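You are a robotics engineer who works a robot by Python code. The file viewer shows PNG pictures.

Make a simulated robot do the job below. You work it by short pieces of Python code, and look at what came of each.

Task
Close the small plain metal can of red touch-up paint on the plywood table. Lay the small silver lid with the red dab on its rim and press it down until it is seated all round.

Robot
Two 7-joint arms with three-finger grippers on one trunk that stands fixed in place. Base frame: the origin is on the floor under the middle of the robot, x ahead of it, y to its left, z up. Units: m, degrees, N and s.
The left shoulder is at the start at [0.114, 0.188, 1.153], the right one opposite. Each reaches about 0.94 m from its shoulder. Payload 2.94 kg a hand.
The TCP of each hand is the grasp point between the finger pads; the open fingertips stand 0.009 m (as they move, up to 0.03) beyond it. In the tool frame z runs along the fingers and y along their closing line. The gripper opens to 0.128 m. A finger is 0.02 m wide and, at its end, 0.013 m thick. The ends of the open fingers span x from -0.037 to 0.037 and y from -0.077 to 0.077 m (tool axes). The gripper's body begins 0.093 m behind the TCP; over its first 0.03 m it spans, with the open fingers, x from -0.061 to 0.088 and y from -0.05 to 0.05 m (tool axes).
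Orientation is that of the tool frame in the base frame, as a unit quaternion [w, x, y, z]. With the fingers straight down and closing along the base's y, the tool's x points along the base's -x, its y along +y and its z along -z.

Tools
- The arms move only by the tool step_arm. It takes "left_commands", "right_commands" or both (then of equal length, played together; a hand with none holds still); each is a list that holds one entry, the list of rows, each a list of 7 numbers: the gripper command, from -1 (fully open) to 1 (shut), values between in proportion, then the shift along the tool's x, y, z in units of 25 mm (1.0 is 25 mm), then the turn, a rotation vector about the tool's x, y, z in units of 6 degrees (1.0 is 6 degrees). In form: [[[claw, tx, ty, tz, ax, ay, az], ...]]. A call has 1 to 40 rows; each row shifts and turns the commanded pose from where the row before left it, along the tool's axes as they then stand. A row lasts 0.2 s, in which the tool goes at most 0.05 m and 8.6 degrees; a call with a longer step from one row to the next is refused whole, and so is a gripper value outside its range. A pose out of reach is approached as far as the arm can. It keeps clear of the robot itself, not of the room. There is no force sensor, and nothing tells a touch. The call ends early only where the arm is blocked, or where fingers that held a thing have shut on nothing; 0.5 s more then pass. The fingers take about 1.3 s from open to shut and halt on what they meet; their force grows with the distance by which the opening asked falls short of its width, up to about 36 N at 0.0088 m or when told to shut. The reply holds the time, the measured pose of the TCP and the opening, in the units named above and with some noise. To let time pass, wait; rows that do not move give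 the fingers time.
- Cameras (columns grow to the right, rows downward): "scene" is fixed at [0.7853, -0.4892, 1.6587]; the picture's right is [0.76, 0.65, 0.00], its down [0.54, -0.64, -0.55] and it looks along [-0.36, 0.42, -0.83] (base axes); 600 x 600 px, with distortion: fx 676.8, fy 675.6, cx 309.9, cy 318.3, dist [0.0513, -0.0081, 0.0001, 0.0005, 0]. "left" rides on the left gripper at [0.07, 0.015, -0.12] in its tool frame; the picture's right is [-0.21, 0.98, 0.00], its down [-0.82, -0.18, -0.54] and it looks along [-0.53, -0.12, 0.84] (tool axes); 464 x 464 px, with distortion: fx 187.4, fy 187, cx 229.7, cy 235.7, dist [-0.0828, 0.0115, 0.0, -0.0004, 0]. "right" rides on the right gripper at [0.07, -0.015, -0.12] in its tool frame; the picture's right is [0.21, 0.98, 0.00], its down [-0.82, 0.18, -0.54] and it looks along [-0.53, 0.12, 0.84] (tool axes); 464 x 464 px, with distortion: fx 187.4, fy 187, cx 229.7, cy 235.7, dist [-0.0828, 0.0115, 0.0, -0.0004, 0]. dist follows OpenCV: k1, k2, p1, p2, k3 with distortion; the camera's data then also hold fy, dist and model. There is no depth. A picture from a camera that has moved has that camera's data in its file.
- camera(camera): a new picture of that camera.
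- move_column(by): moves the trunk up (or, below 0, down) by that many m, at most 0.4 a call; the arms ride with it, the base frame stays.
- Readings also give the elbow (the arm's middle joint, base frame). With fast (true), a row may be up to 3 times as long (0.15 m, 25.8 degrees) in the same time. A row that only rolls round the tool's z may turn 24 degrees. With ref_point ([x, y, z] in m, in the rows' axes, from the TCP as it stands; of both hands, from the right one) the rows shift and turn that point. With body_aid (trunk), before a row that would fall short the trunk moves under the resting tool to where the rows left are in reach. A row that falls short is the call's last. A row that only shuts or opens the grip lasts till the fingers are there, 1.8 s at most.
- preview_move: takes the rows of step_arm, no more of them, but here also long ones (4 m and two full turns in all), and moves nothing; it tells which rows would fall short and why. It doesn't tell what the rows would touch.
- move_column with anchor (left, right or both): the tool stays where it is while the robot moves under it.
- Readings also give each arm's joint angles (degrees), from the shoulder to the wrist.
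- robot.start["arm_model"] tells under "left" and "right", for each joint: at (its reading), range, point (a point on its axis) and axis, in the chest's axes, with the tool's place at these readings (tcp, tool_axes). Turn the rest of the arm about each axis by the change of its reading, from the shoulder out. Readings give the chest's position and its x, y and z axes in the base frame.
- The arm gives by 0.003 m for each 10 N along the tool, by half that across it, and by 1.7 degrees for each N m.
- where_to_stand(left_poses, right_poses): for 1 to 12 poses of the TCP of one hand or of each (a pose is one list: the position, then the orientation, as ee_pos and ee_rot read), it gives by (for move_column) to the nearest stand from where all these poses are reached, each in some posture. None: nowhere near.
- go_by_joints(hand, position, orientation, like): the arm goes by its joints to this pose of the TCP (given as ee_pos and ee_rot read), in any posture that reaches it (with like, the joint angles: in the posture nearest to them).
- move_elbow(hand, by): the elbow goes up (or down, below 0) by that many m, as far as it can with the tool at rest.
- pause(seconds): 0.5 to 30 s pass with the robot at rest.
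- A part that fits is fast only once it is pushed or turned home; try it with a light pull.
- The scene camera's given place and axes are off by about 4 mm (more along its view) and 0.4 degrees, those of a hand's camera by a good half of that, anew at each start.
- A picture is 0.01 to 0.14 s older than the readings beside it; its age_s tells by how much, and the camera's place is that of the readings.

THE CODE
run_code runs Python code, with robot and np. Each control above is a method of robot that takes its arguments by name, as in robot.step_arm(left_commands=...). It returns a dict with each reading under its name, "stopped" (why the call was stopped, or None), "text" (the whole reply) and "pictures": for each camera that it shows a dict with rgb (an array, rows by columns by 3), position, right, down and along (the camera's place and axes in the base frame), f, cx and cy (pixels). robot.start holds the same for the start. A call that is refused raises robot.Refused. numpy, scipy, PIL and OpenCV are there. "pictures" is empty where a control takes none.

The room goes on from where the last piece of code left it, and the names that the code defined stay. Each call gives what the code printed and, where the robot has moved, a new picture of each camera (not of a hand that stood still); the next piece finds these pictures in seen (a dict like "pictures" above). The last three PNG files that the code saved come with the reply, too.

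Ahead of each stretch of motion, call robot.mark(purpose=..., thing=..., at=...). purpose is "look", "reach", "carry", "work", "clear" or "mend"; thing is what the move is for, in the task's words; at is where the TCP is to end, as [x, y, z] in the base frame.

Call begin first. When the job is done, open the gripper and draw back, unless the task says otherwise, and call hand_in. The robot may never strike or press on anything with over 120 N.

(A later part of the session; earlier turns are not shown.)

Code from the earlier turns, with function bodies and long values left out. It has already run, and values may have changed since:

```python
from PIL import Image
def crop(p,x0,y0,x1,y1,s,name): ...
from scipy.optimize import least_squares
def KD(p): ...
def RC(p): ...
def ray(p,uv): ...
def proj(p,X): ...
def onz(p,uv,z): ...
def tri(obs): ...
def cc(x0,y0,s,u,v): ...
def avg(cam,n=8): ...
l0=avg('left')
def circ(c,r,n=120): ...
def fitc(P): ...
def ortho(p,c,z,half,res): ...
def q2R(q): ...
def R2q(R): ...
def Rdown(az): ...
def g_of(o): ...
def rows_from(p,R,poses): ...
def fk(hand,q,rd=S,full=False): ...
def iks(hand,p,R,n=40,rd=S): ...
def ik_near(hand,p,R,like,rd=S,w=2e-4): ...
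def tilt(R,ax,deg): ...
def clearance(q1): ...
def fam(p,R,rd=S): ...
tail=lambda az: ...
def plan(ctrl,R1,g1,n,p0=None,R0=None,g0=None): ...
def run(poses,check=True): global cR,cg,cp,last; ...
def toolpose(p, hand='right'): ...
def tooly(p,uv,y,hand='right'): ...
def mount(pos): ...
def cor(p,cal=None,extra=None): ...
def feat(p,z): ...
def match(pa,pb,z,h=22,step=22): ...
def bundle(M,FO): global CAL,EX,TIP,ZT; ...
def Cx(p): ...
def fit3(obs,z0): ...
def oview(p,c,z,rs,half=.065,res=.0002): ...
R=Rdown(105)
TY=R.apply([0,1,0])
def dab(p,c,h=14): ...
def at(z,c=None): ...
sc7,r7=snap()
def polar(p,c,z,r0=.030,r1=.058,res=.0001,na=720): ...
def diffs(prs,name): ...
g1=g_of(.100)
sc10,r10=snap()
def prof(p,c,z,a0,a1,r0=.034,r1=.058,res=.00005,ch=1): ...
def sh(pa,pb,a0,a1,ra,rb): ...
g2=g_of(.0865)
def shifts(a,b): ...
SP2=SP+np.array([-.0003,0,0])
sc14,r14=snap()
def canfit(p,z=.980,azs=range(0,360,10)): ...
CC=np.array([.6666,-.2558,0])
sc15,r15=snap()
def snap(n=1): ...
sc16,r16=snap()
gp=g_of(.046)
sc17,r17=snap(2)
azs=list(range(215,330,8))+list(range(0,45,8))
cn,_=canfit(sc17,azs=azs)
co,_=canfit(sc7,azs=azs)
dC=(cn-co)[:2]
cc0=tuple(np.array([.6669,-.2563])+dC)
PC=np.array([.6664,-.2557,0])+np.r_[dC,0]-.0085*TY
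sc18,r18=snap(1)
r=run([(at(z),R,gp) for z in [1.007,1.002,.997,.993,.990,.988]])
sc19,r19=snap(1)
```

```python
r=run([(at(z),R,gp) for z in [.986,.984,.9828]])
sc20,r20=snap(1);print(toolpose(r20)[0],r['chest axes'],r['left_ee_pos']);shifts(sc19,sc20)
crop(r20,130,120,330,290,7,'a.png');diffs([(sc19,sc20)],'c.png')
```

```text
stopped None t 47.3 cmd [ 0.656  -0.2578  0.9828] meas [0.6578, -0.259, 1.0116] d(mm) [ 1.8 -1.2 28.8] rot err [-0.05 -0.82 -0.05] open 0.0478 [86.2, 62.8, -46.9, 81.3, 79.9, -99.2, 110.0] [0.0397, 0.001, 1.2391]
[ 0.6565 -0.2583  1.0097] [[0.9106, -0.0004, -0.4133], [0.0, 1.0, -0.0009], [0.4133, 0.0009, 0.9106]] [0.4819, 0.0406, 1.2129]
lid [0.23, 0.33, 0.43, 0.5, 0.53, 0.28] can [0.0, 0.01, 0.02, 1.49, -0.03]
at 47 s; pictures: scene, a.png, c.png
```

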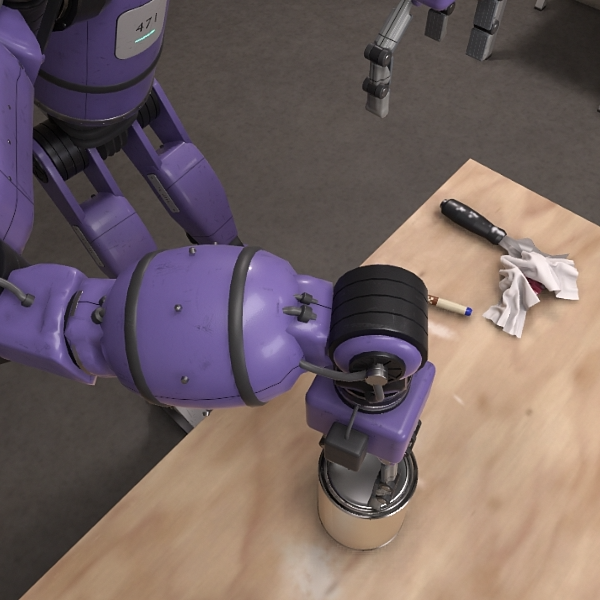

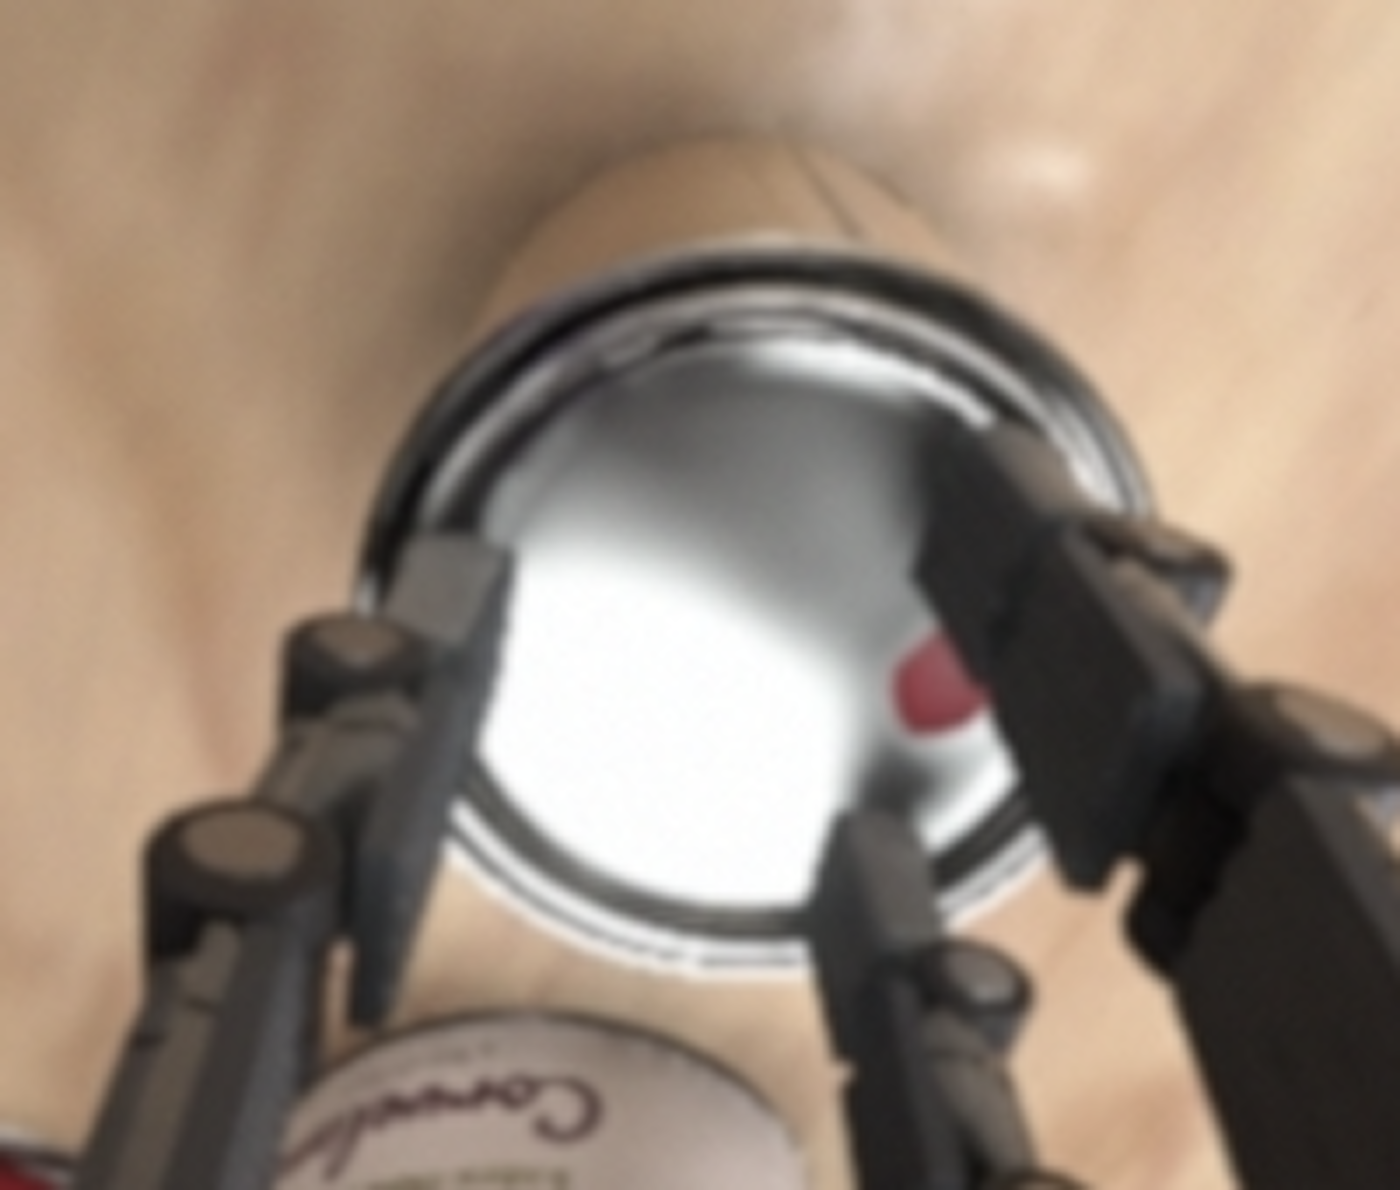

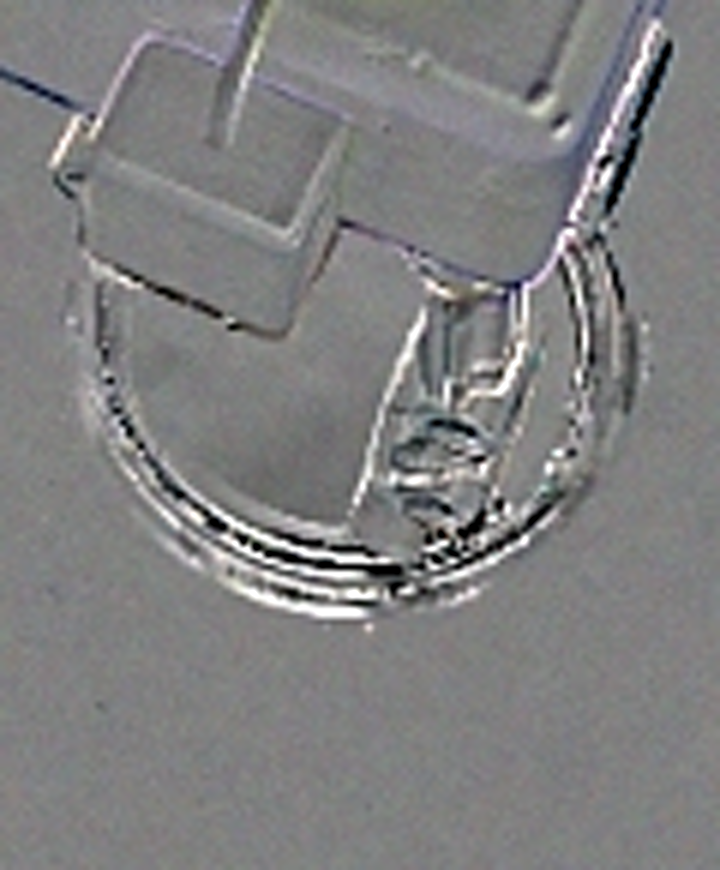

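```python
r=run([(at(z),R,gp) for z in [.9817,.9808]])
sc21,r21=snap(1);print(toolpose(r21)[0],r['chest axes'],r['left_ee_pos']);shifts(sc20,sc21);shifts(sc19,sc21)
crop(r21,130,120,330,290,7,'a.png');crop(sc21,290,380,470,560,6,'b.png');diffs([(sc20,sc21)],'c.png')
```

```text
stopped None t 47.9 cmd [ 0.656  -0.2578  0.9808] meas [0.6577, -0.259, 1.0115] d(mm) [ 1.7 -1.2 30.7] rot err [-0.05 -0.82 -0.05] open 0.0478 [86.2, 62.8, -46.8, 81.3, 79.9, -99.1, 110.0] [0.0399, 0.0012, 1.2403]
[ 0.6564 -0.2583  1.0096] [[0.9107, -0.0005, -0.413], [0.0, 1.0, -0.0011], [0.413, 0.001, 0.9107]] [0.4816, 0.0407, 1.2133]
lid [0.0, 0.0, 0.0, -0.01, -0.01, -0.03] can [0.0, -0.01, -0.01, 0.01, 0.0]
lid [0.23, 0.34, 0.43, 0.49, 0.52, 0.25] can [0.0, 0.0, 0.02, 1.43, -0.03]
at 48 s; pictures: scene, a.png, b.png, c.png
```

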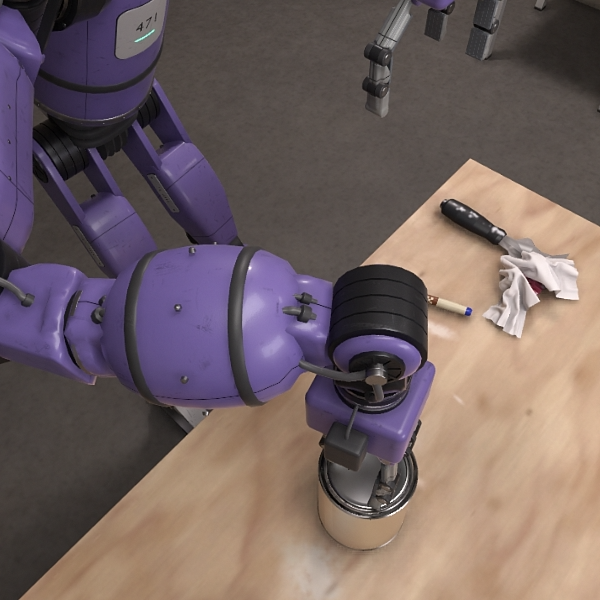

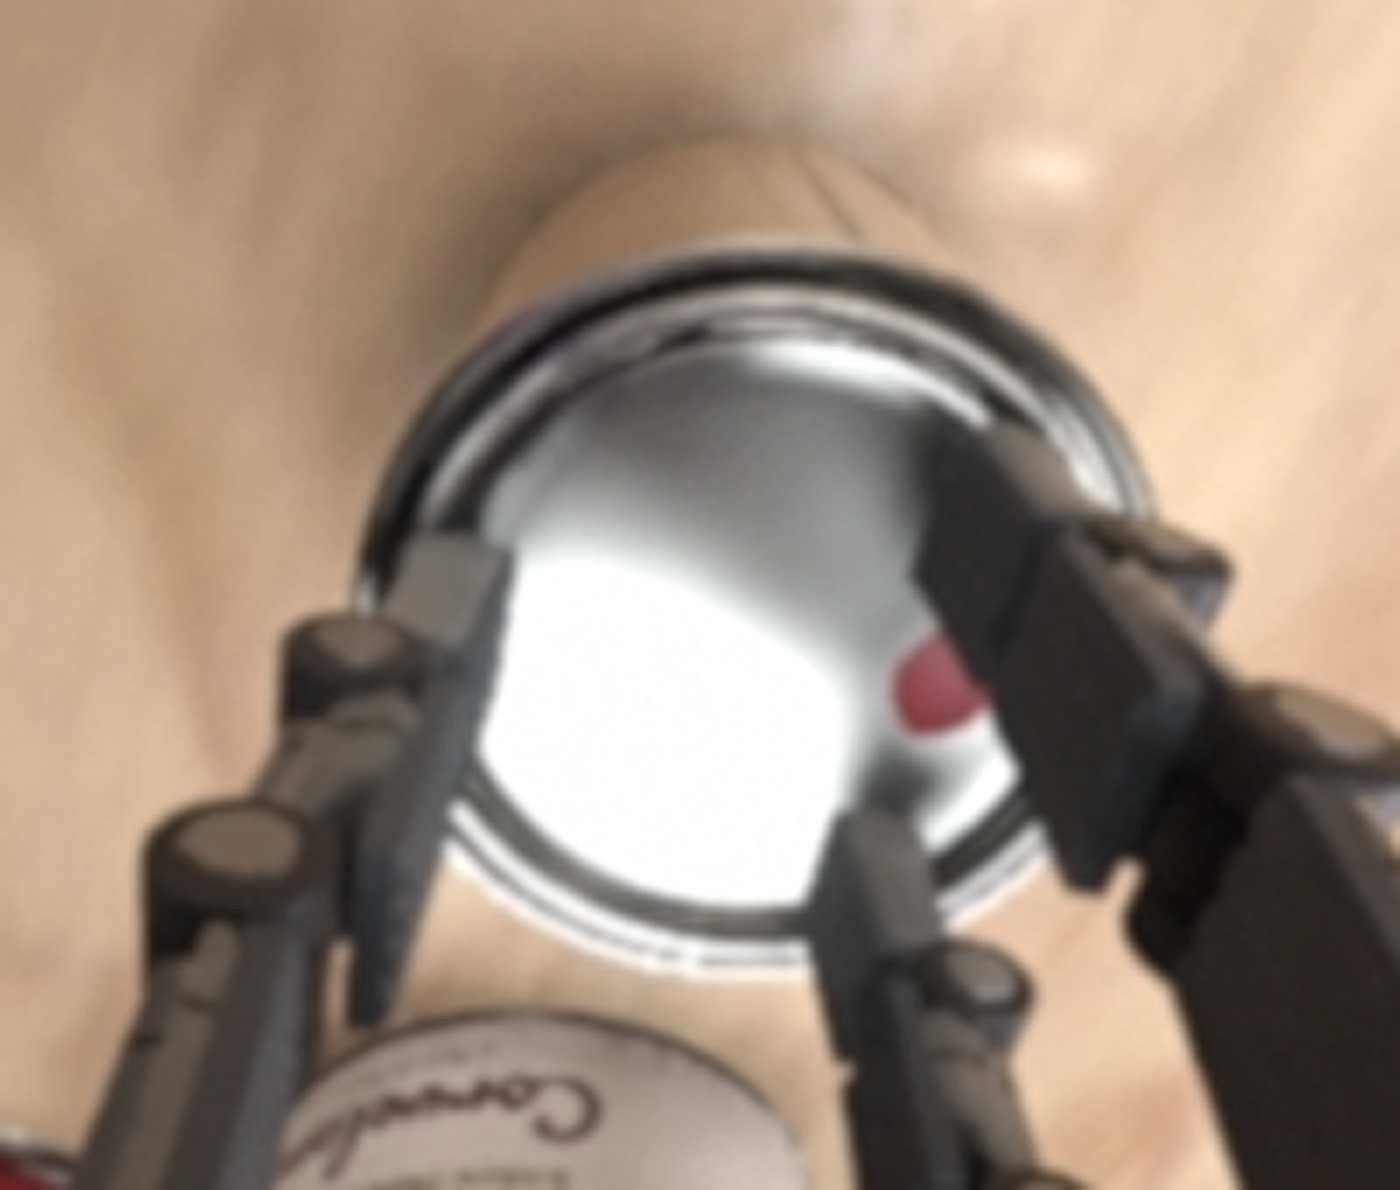

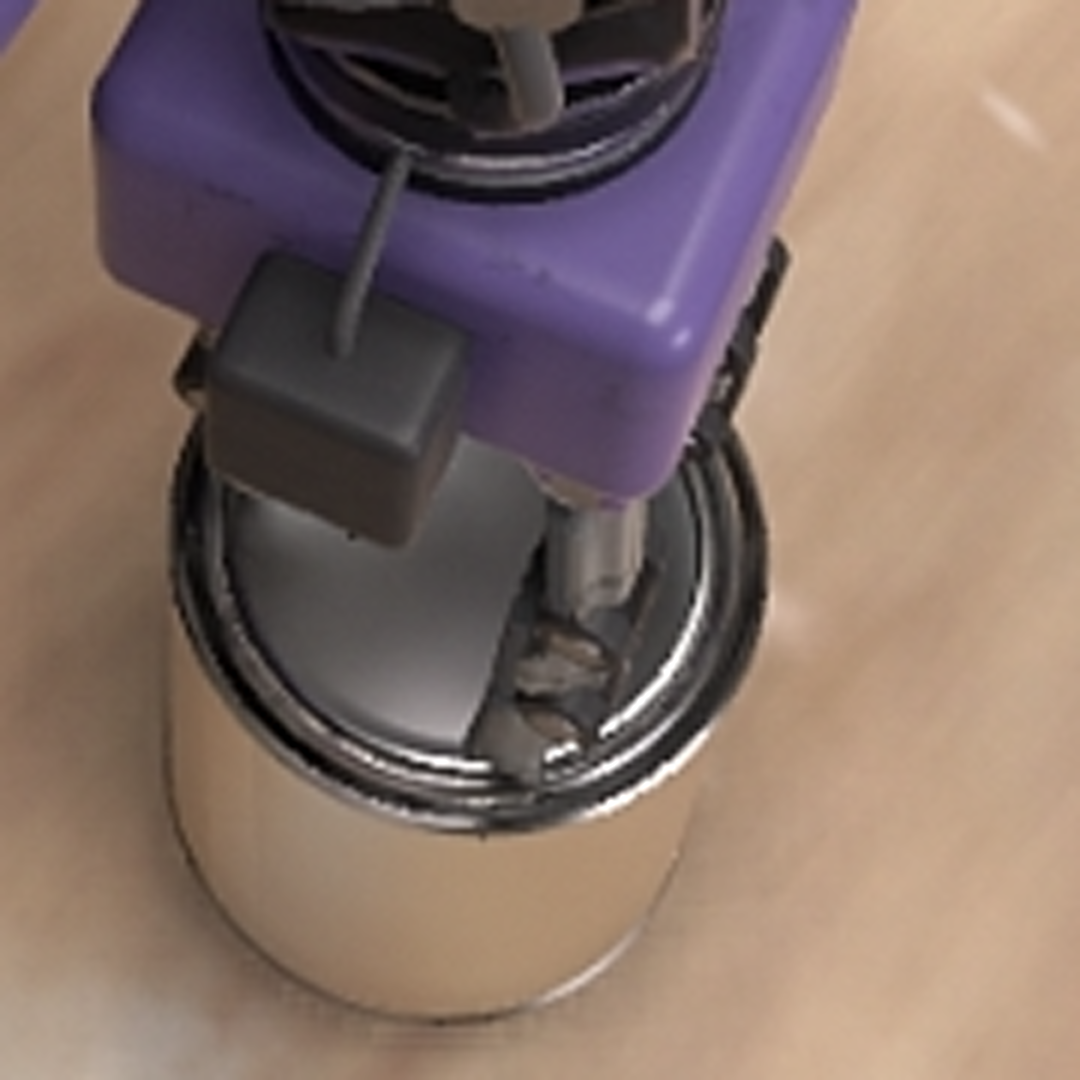

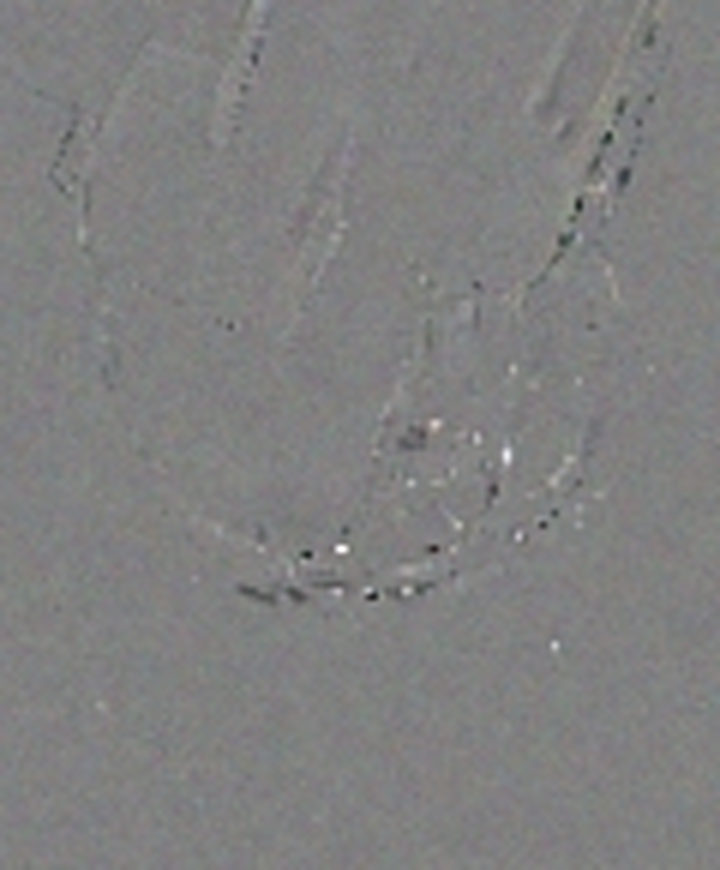

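```python
SP3=SP2+np.r_[dC,0]
robot.mark(purpose="clear",thing="small silver lid with the red dab",at=list(map(float,at(1.026,SP3))))
r=run([(at(.989),R,gp),(at(1.000),R,gp),(at(1.010),R,gp),(at(1.019),R,gp),((at(1.024)+at(1.024,SP3))/2,R,g1),(at(1.026,SP3),R,g1)])
sc22,r22=snap(3);shifts(sc21,sc22);shifts(sc17,sc22)
ims=[]
cnew=cc0
for p,s_,c0 in ((r10,sc10,(.6669,-.2563)),(r14,sc14,(.6669,-.2563)),(r22,sc22,cnew)):
    cc0=c0
    c,_=canfit(p,azs=[a for a in range(0,360,10) if not 185<a<215]);cs_,_=canfit(s_,azs=range(185,345,8))
    dr=dab(p,(257,208),12)[0];ds=dab(s_,(392,478),13)[0]
    f=lambda z:(onz(Cx(p),dr,z[0])[0,:2]-c[:2])-(onz(Cx(s_),ds,z[0])[0,:2]-cs_[:2])
    z=least_squares(f,[.977],x_scale=.001).x[0]
    print('dab z',round(z,5),'rel',(onz(Cx(p),dr,z)[0,:2]-c[:2])*1000,c,cs_)
    ims.append(polar(p,c[:2],.980,na=1440))
ims.append(polar(sc22,cs_[:2],.980,na=1440))
Image.fromarray(np.vstack(ims)).save('c.png')
crop(r22,130,120,330,290,7,'a.png');crop(sc22,290,380,470,560,6,'b.png')
```

```text
stopped None t 50.3 cmd [ 0.6635 -0.2569  1.026 ] meas [0.6631, -0.2586, 1.0278] d(mm) [-0.4 -1.7  1.8] rot err [-0.16 -0.02 -0.05] open 0.0996 [89.1, 63.0, -48.0, 80.1, 81.5, -100.7, 109.8] [0.0445, 0.0002, 1.2382]
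lid [0.02, -0.07, -0.06, 0.01, 0.05, 0.11] can [0.22, 0.07, 0.02, -0.02, -0.17]
lid [0.14, 0.16, 0.25, 0.36, 0.46, 0.29] can [0.23, 0.07, -0.03, 1.49, -0.19]
dab z 0.97763 rel [24.2399  9.4778] [ 0.6665 -0.2569  0.0514] [ 0.6673 -0.2563  0.052 ]
dab z 0.97682 rel [24.0437  9.7387] [ 0.6679 -0.2568  0.0516] [ 0.6672 -0.2558  0.0524]
dab z 0.97649 rel [24.2582 10.3767] [ 0.6643 -0.2574  0.0517] [ 0.6651 -0.2562  0.0521]
at 50 s; pictures: scene, right, left, c.png, a.png, b.png
```

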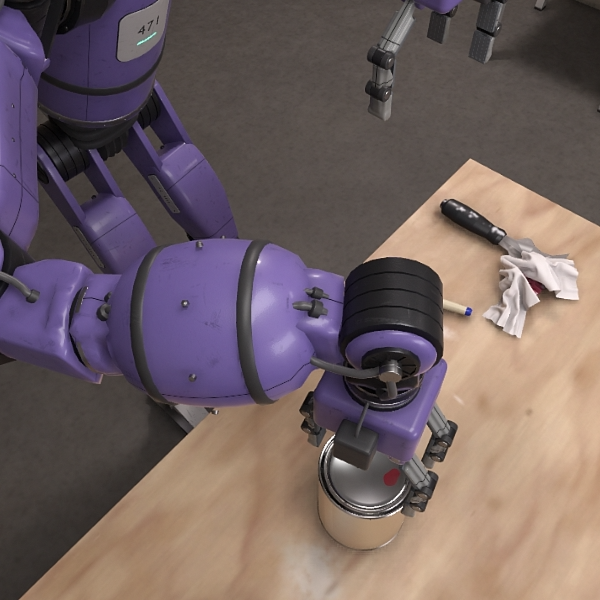

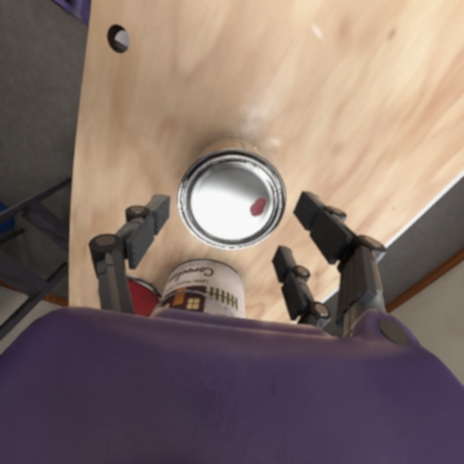

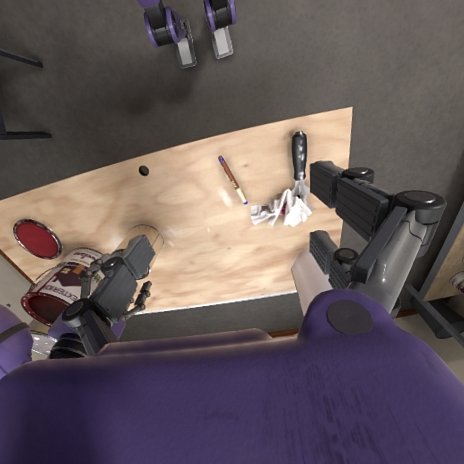

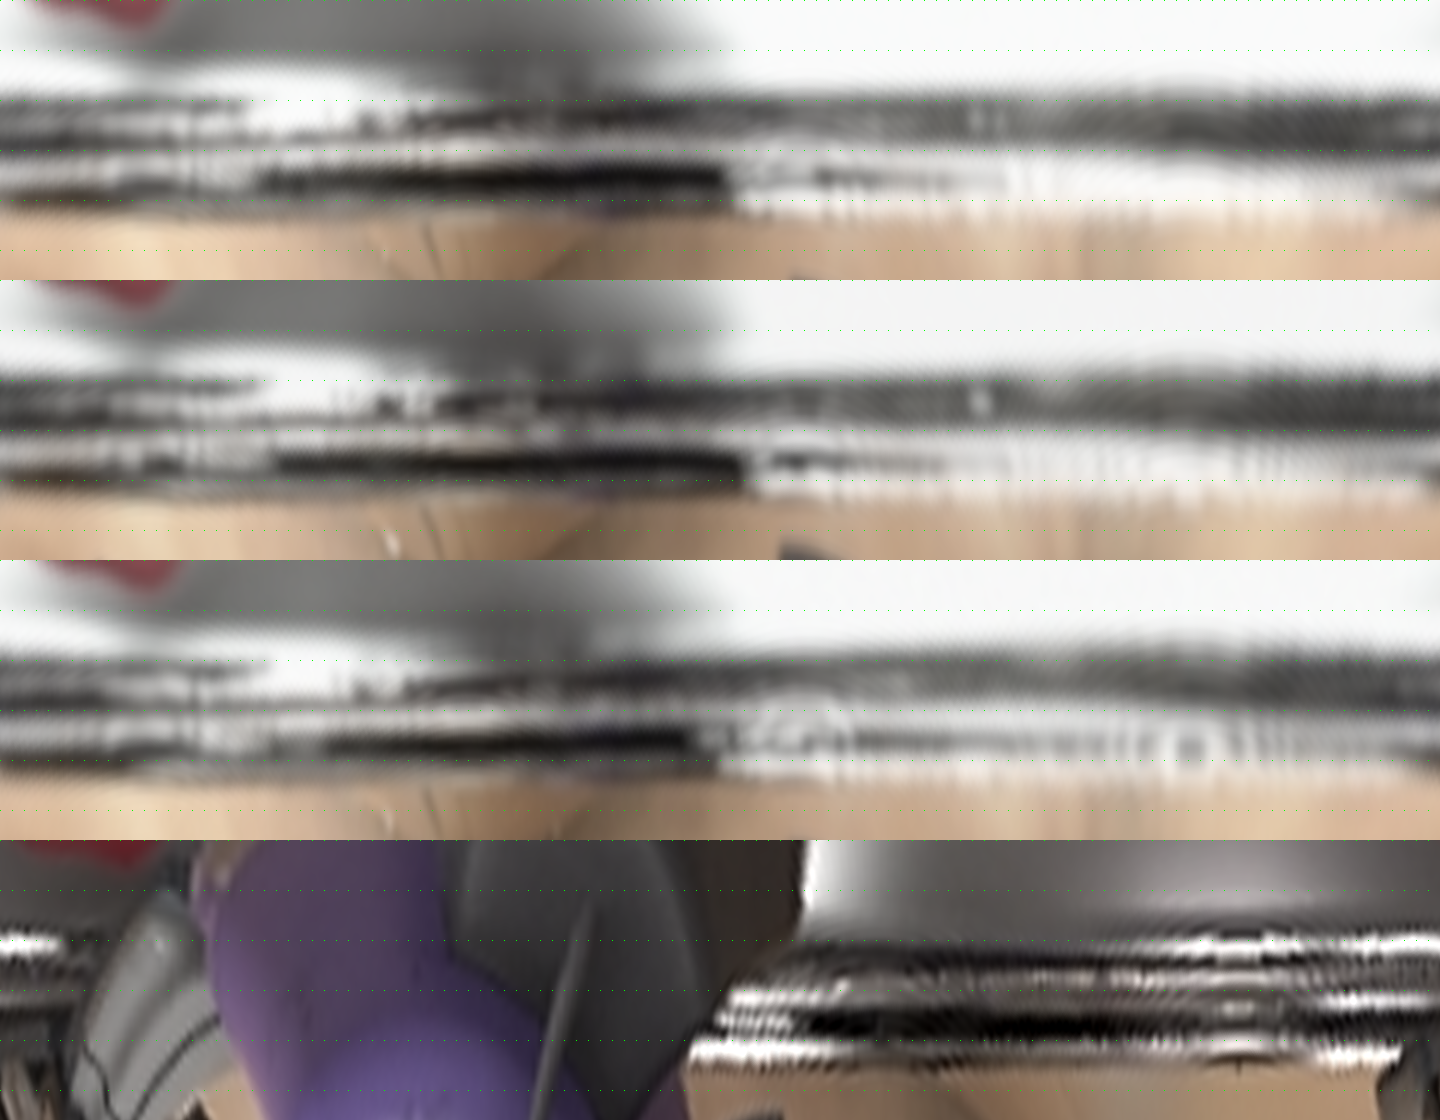

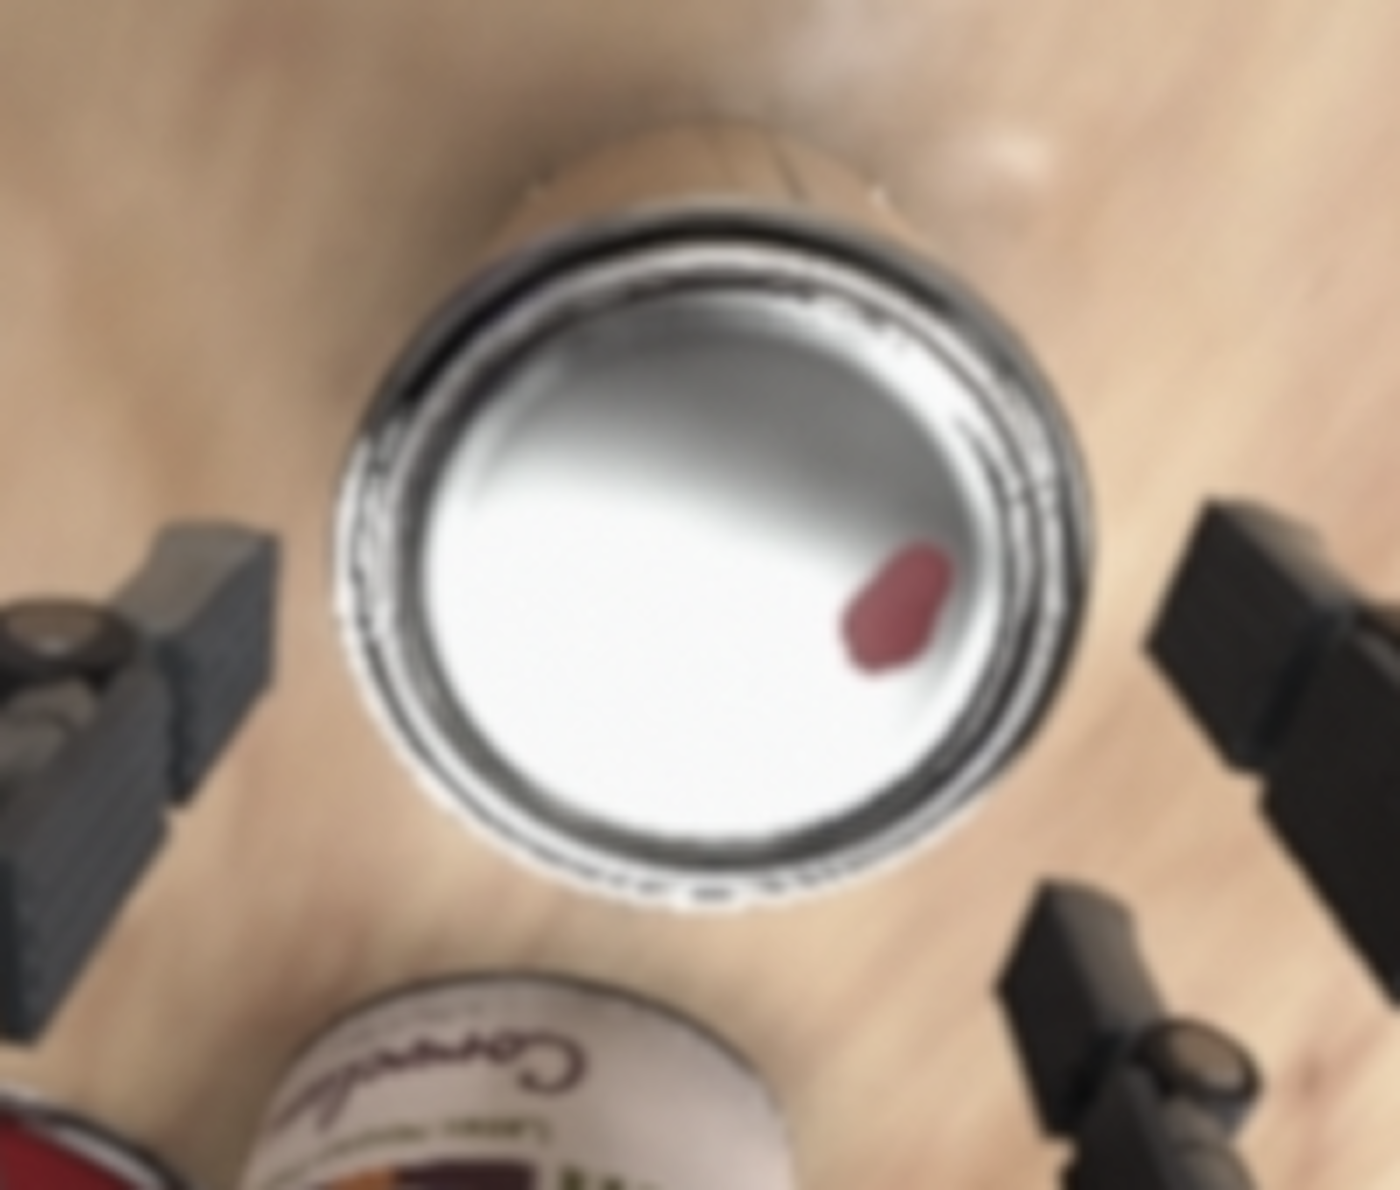

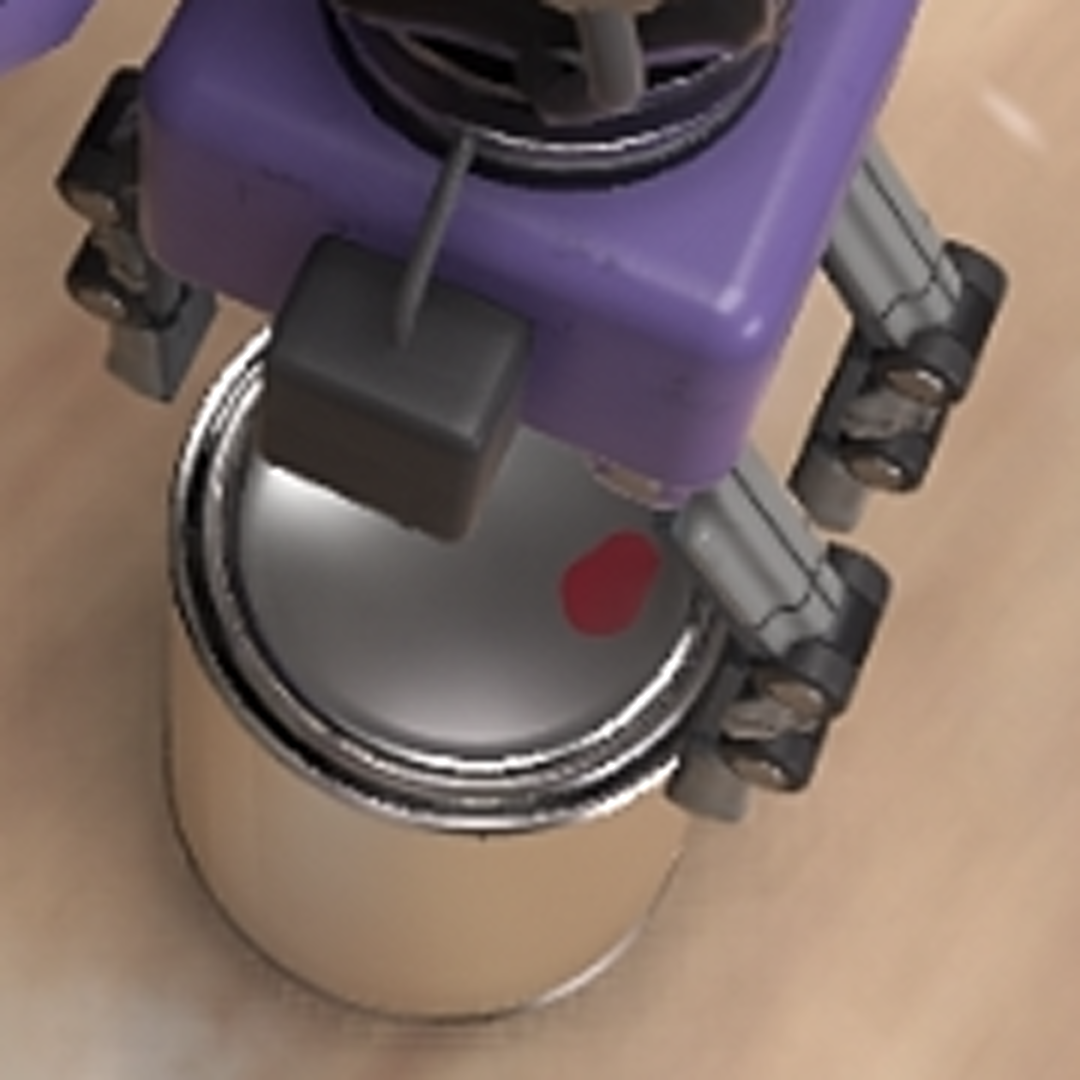

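```python
SP4=SP3+np.array([0.0001,.0003,0])
robot.mark(purpose="work",thing="small silver lid with the red dab",at=list(map(float,at(1.0035,SP4))))
r=run([(at(1.020,SP4),R,g1),(at(1.011,SP4),R,g1),(at(1.0055,SP4),R,g1),(at(1.0035,SP4),R,g1),(at(1.0035,SP4),R,g1),(at(1.0035,SP4),R,g2),(at(1.0035,SP4),R,g2)])
sc23,r23=snap(1);print(toolpose(r23)[0],dab(sc23,(391,478),12),dab(r23,(260,216),13));shifts(sc22,sc23)
crop(r23,130,130,330,300,7,'a.png')
if r['right_opening']>.0882:
    r=run([(at(1.005,SP4),R,g2),(at(1.0063,SP4),R,g2)])
    sc24,r24=snap(1);print(toolpose(r24)[0],dab(sc24,(391,478),12),dab(r24,(260,216),13));shifts(sc23,sc24)
    crop(r24,130,130,330,300,7,'b.png');diffs([(sc22,sc23),(sc23,sc24)],'c.png')
```

```text
stopped None t 52.2 cmd [ 0.6636 -0.2566  1.0035] meas [0.6649, -0.2572, 1.004] d(mm) [ 1.3 -0.6  0.5] rot err [-0.07 -0.09 -0.05] open 0.0886 [87.3, 62.4, -48.3, 80.0, 80.4, -98.8, 109.6] [0.0445, 0.0003, 1.2382]
[ 0.664  -0.2573  1.0045] (array([389.5155, 478.2106]), np.float64(137.2)) (array([260.1053, 217.0468]), np.float64(193.2))
lid [-0.02, 0.07, -0.01, 0.01, -0.03, -0.21] can [-0.09, -0.01, 0.0, 0.0, 0.03]
stopped None t 52.7 cmd [ 0.6636 -0.2566  1.0063] meas [0.6649, -0.2572, 1.004] d(mm) [ 1.3 -0.6 -2.3] rot err [-0.09  0.07 -0.05] open 0.0886 [87.3, 62.4, -48.3, 80.0, 80.4, -98.8, 109.6] [0.0447, 0.0002, 1.2382]
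[ 0.6641 -0.2573  1.0046] (array([389.5201, 478.2322]), np.float64(137.9)) (array([260.1081, 217.0207]), np.float64(193.6))
lid [-0.02, -0.01, -0.01, 0.0, 0.01, 0.01] can [0.01, 0.01, 0.0, 0.0, 0.01]
at 53 s; pictures: scene, right, a.png, b.png, c.png
```

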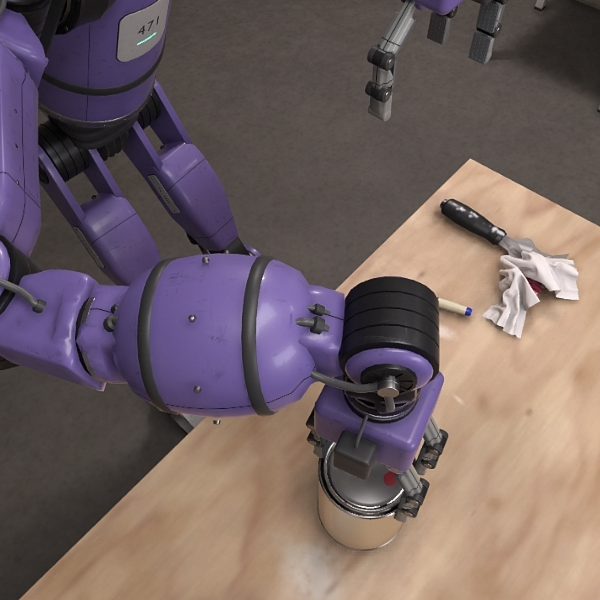

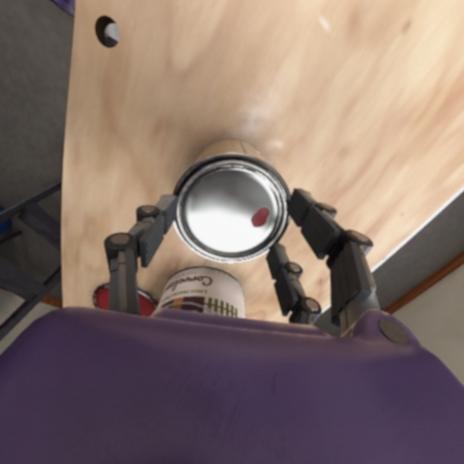

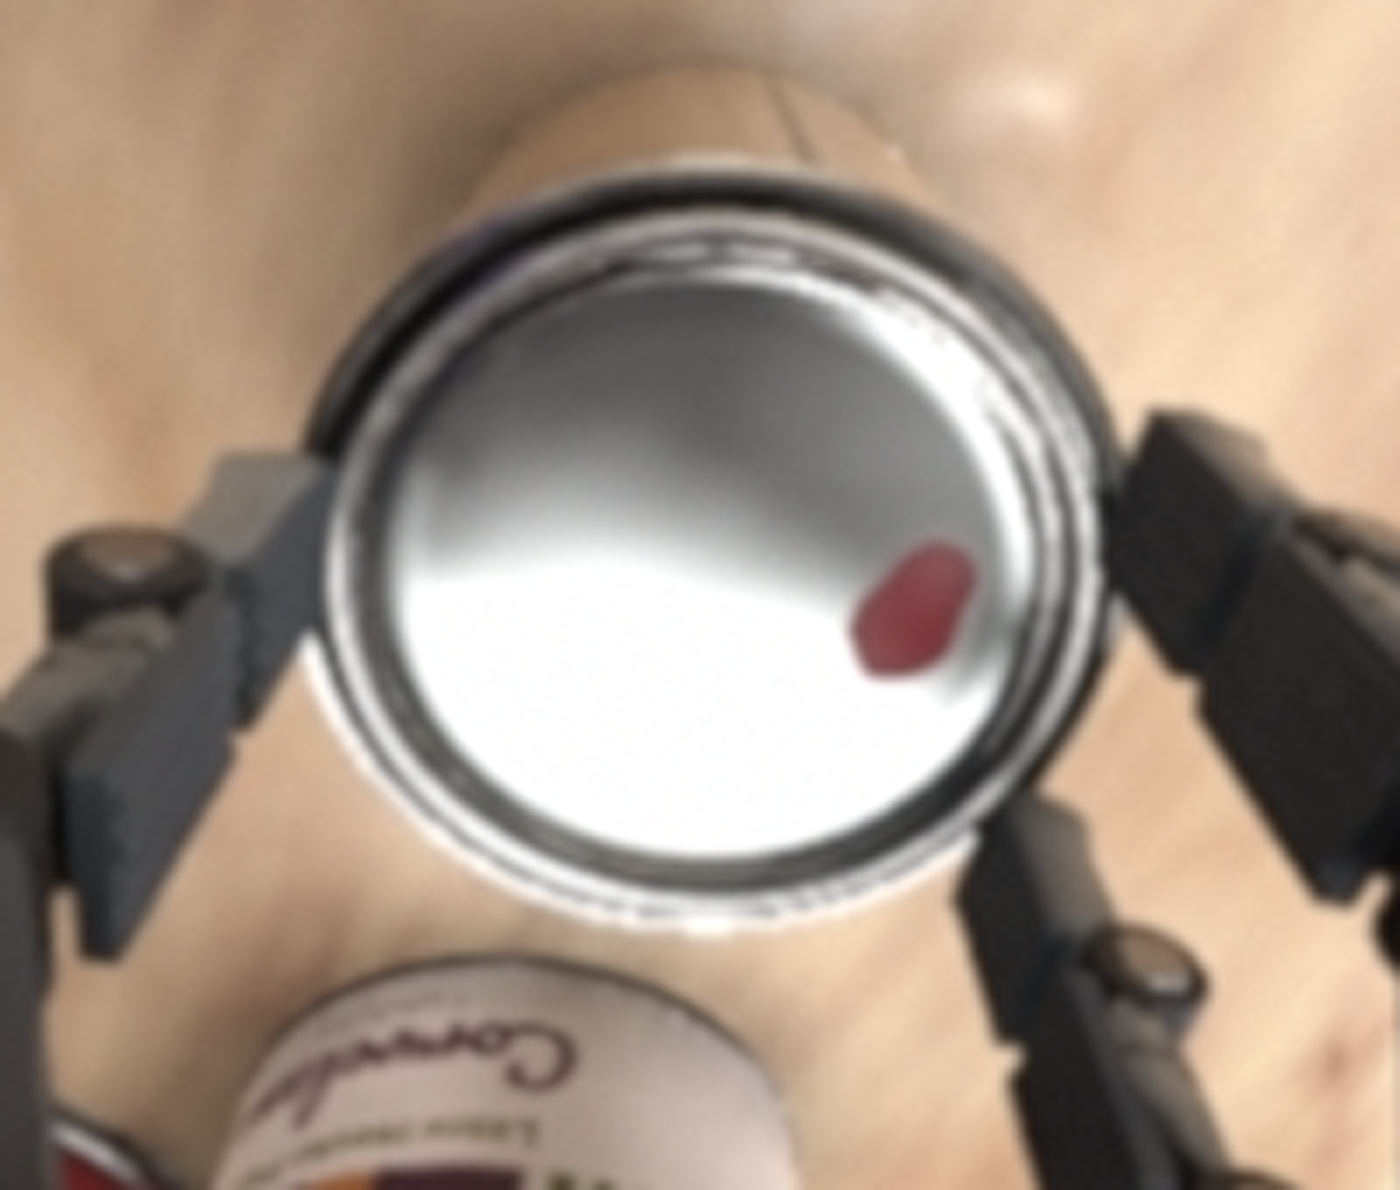

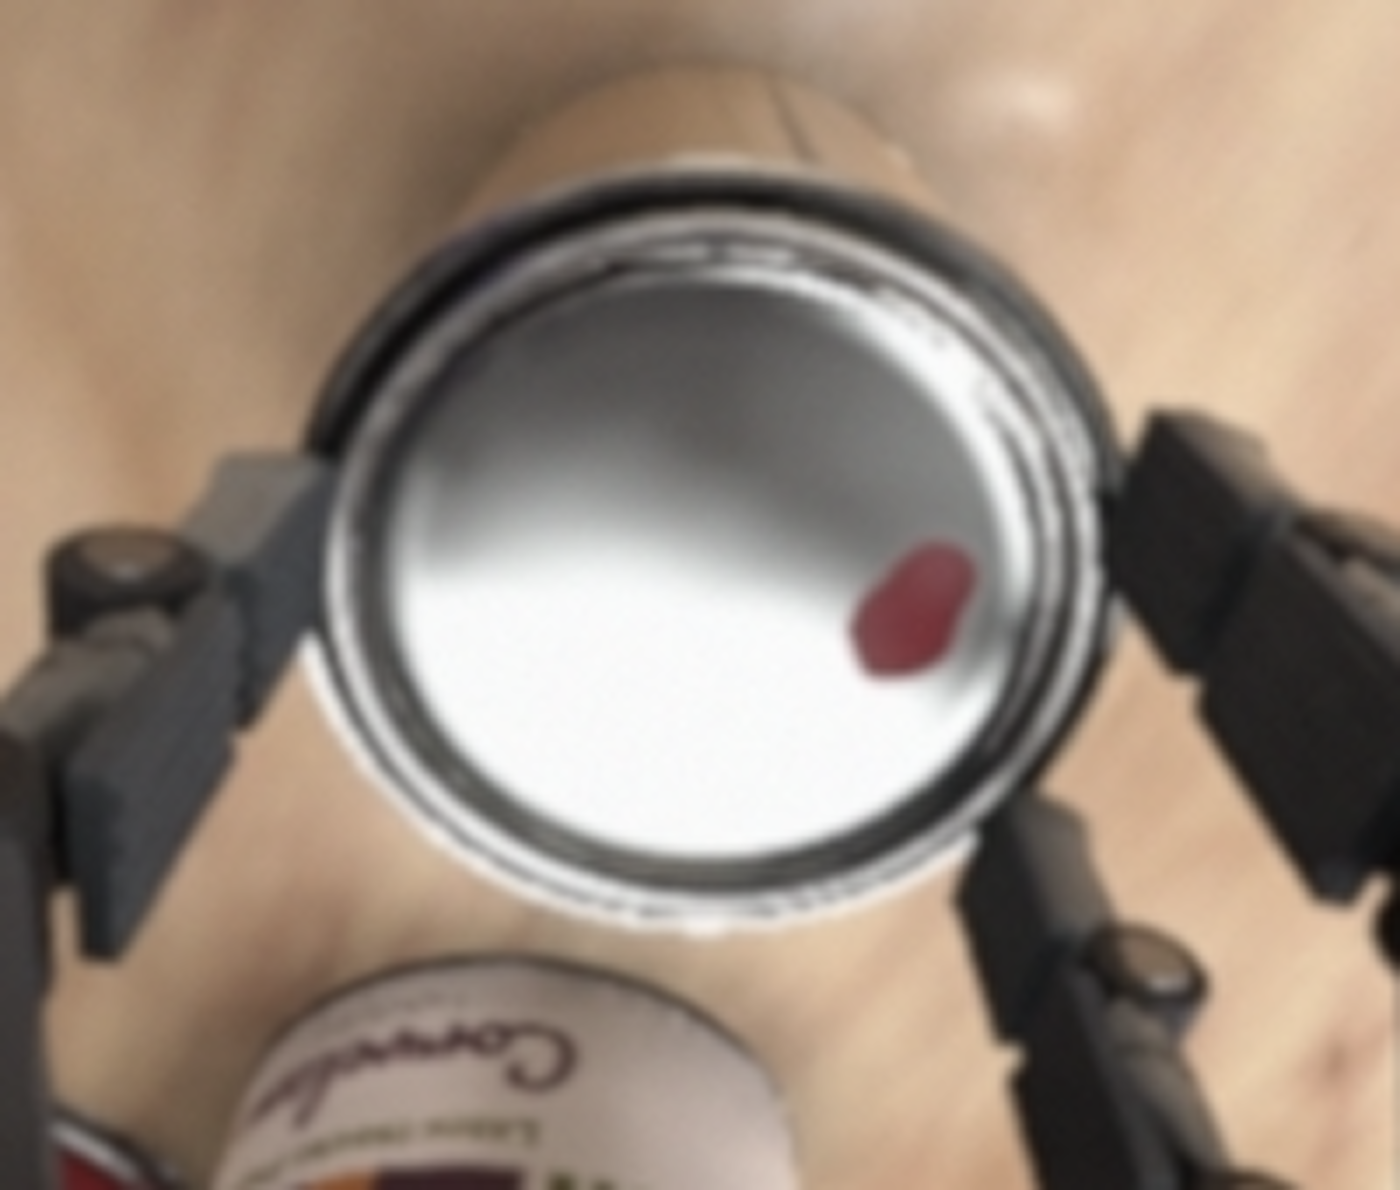

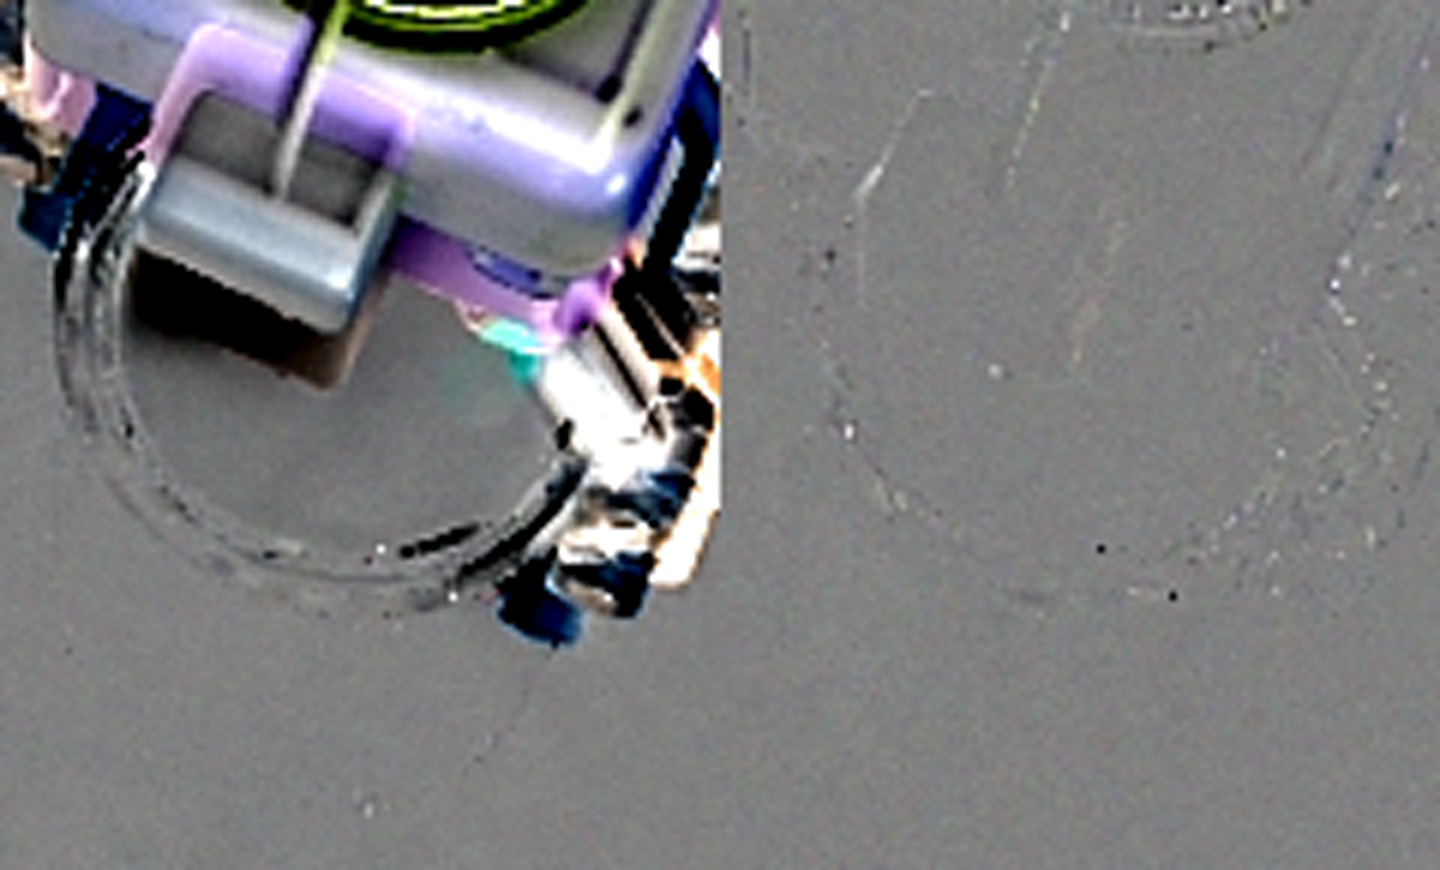

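```python
END=np.array([.54,-.27,1.11])
robot.mark(purpose="clear",thing="small can of red touch-up paint",at=list(map(float,END)))
p0=at(1.0063,SP4)
ps=[(p0,R,-1.0)]+plan([at(1.07,SP4),(.62,-.262,1.10),END],R,-1.0,8,p0=p0)
r=run(ps)
sc25,r25=snap(3);l25=avg('left',1)
crop(sc25,300,410,435,560,8,'a.png')
cs_,_=canfit(sc25);print(cs_)
Image.fromarray(polar(sc25,cs_[:2],.980,na=1440)).save('b.png')
Image.fromarray(np.hstack([l0['rgb'],l25['rgb']])).resize((1392,696)).save('c.png')
```

```text
stopped None t 55.6 cmd [ 0.54 -0.27  1.11] meas [0.5401, -0.2717, 1.111] d(mm) [ 0.1 -1.7  1. ] rot err [-0.3  -0.2  -0.05] open 0.1277 [88.7, 81.8, -43.8, 106.9, 97.3, -103.6, 123.0] [0.0464, -0.0005, 1.2379]
[ 0.6648 -0.2569  0.0517]
at 56 s; pictures: scene, right, a.png, b.png, c.png
```

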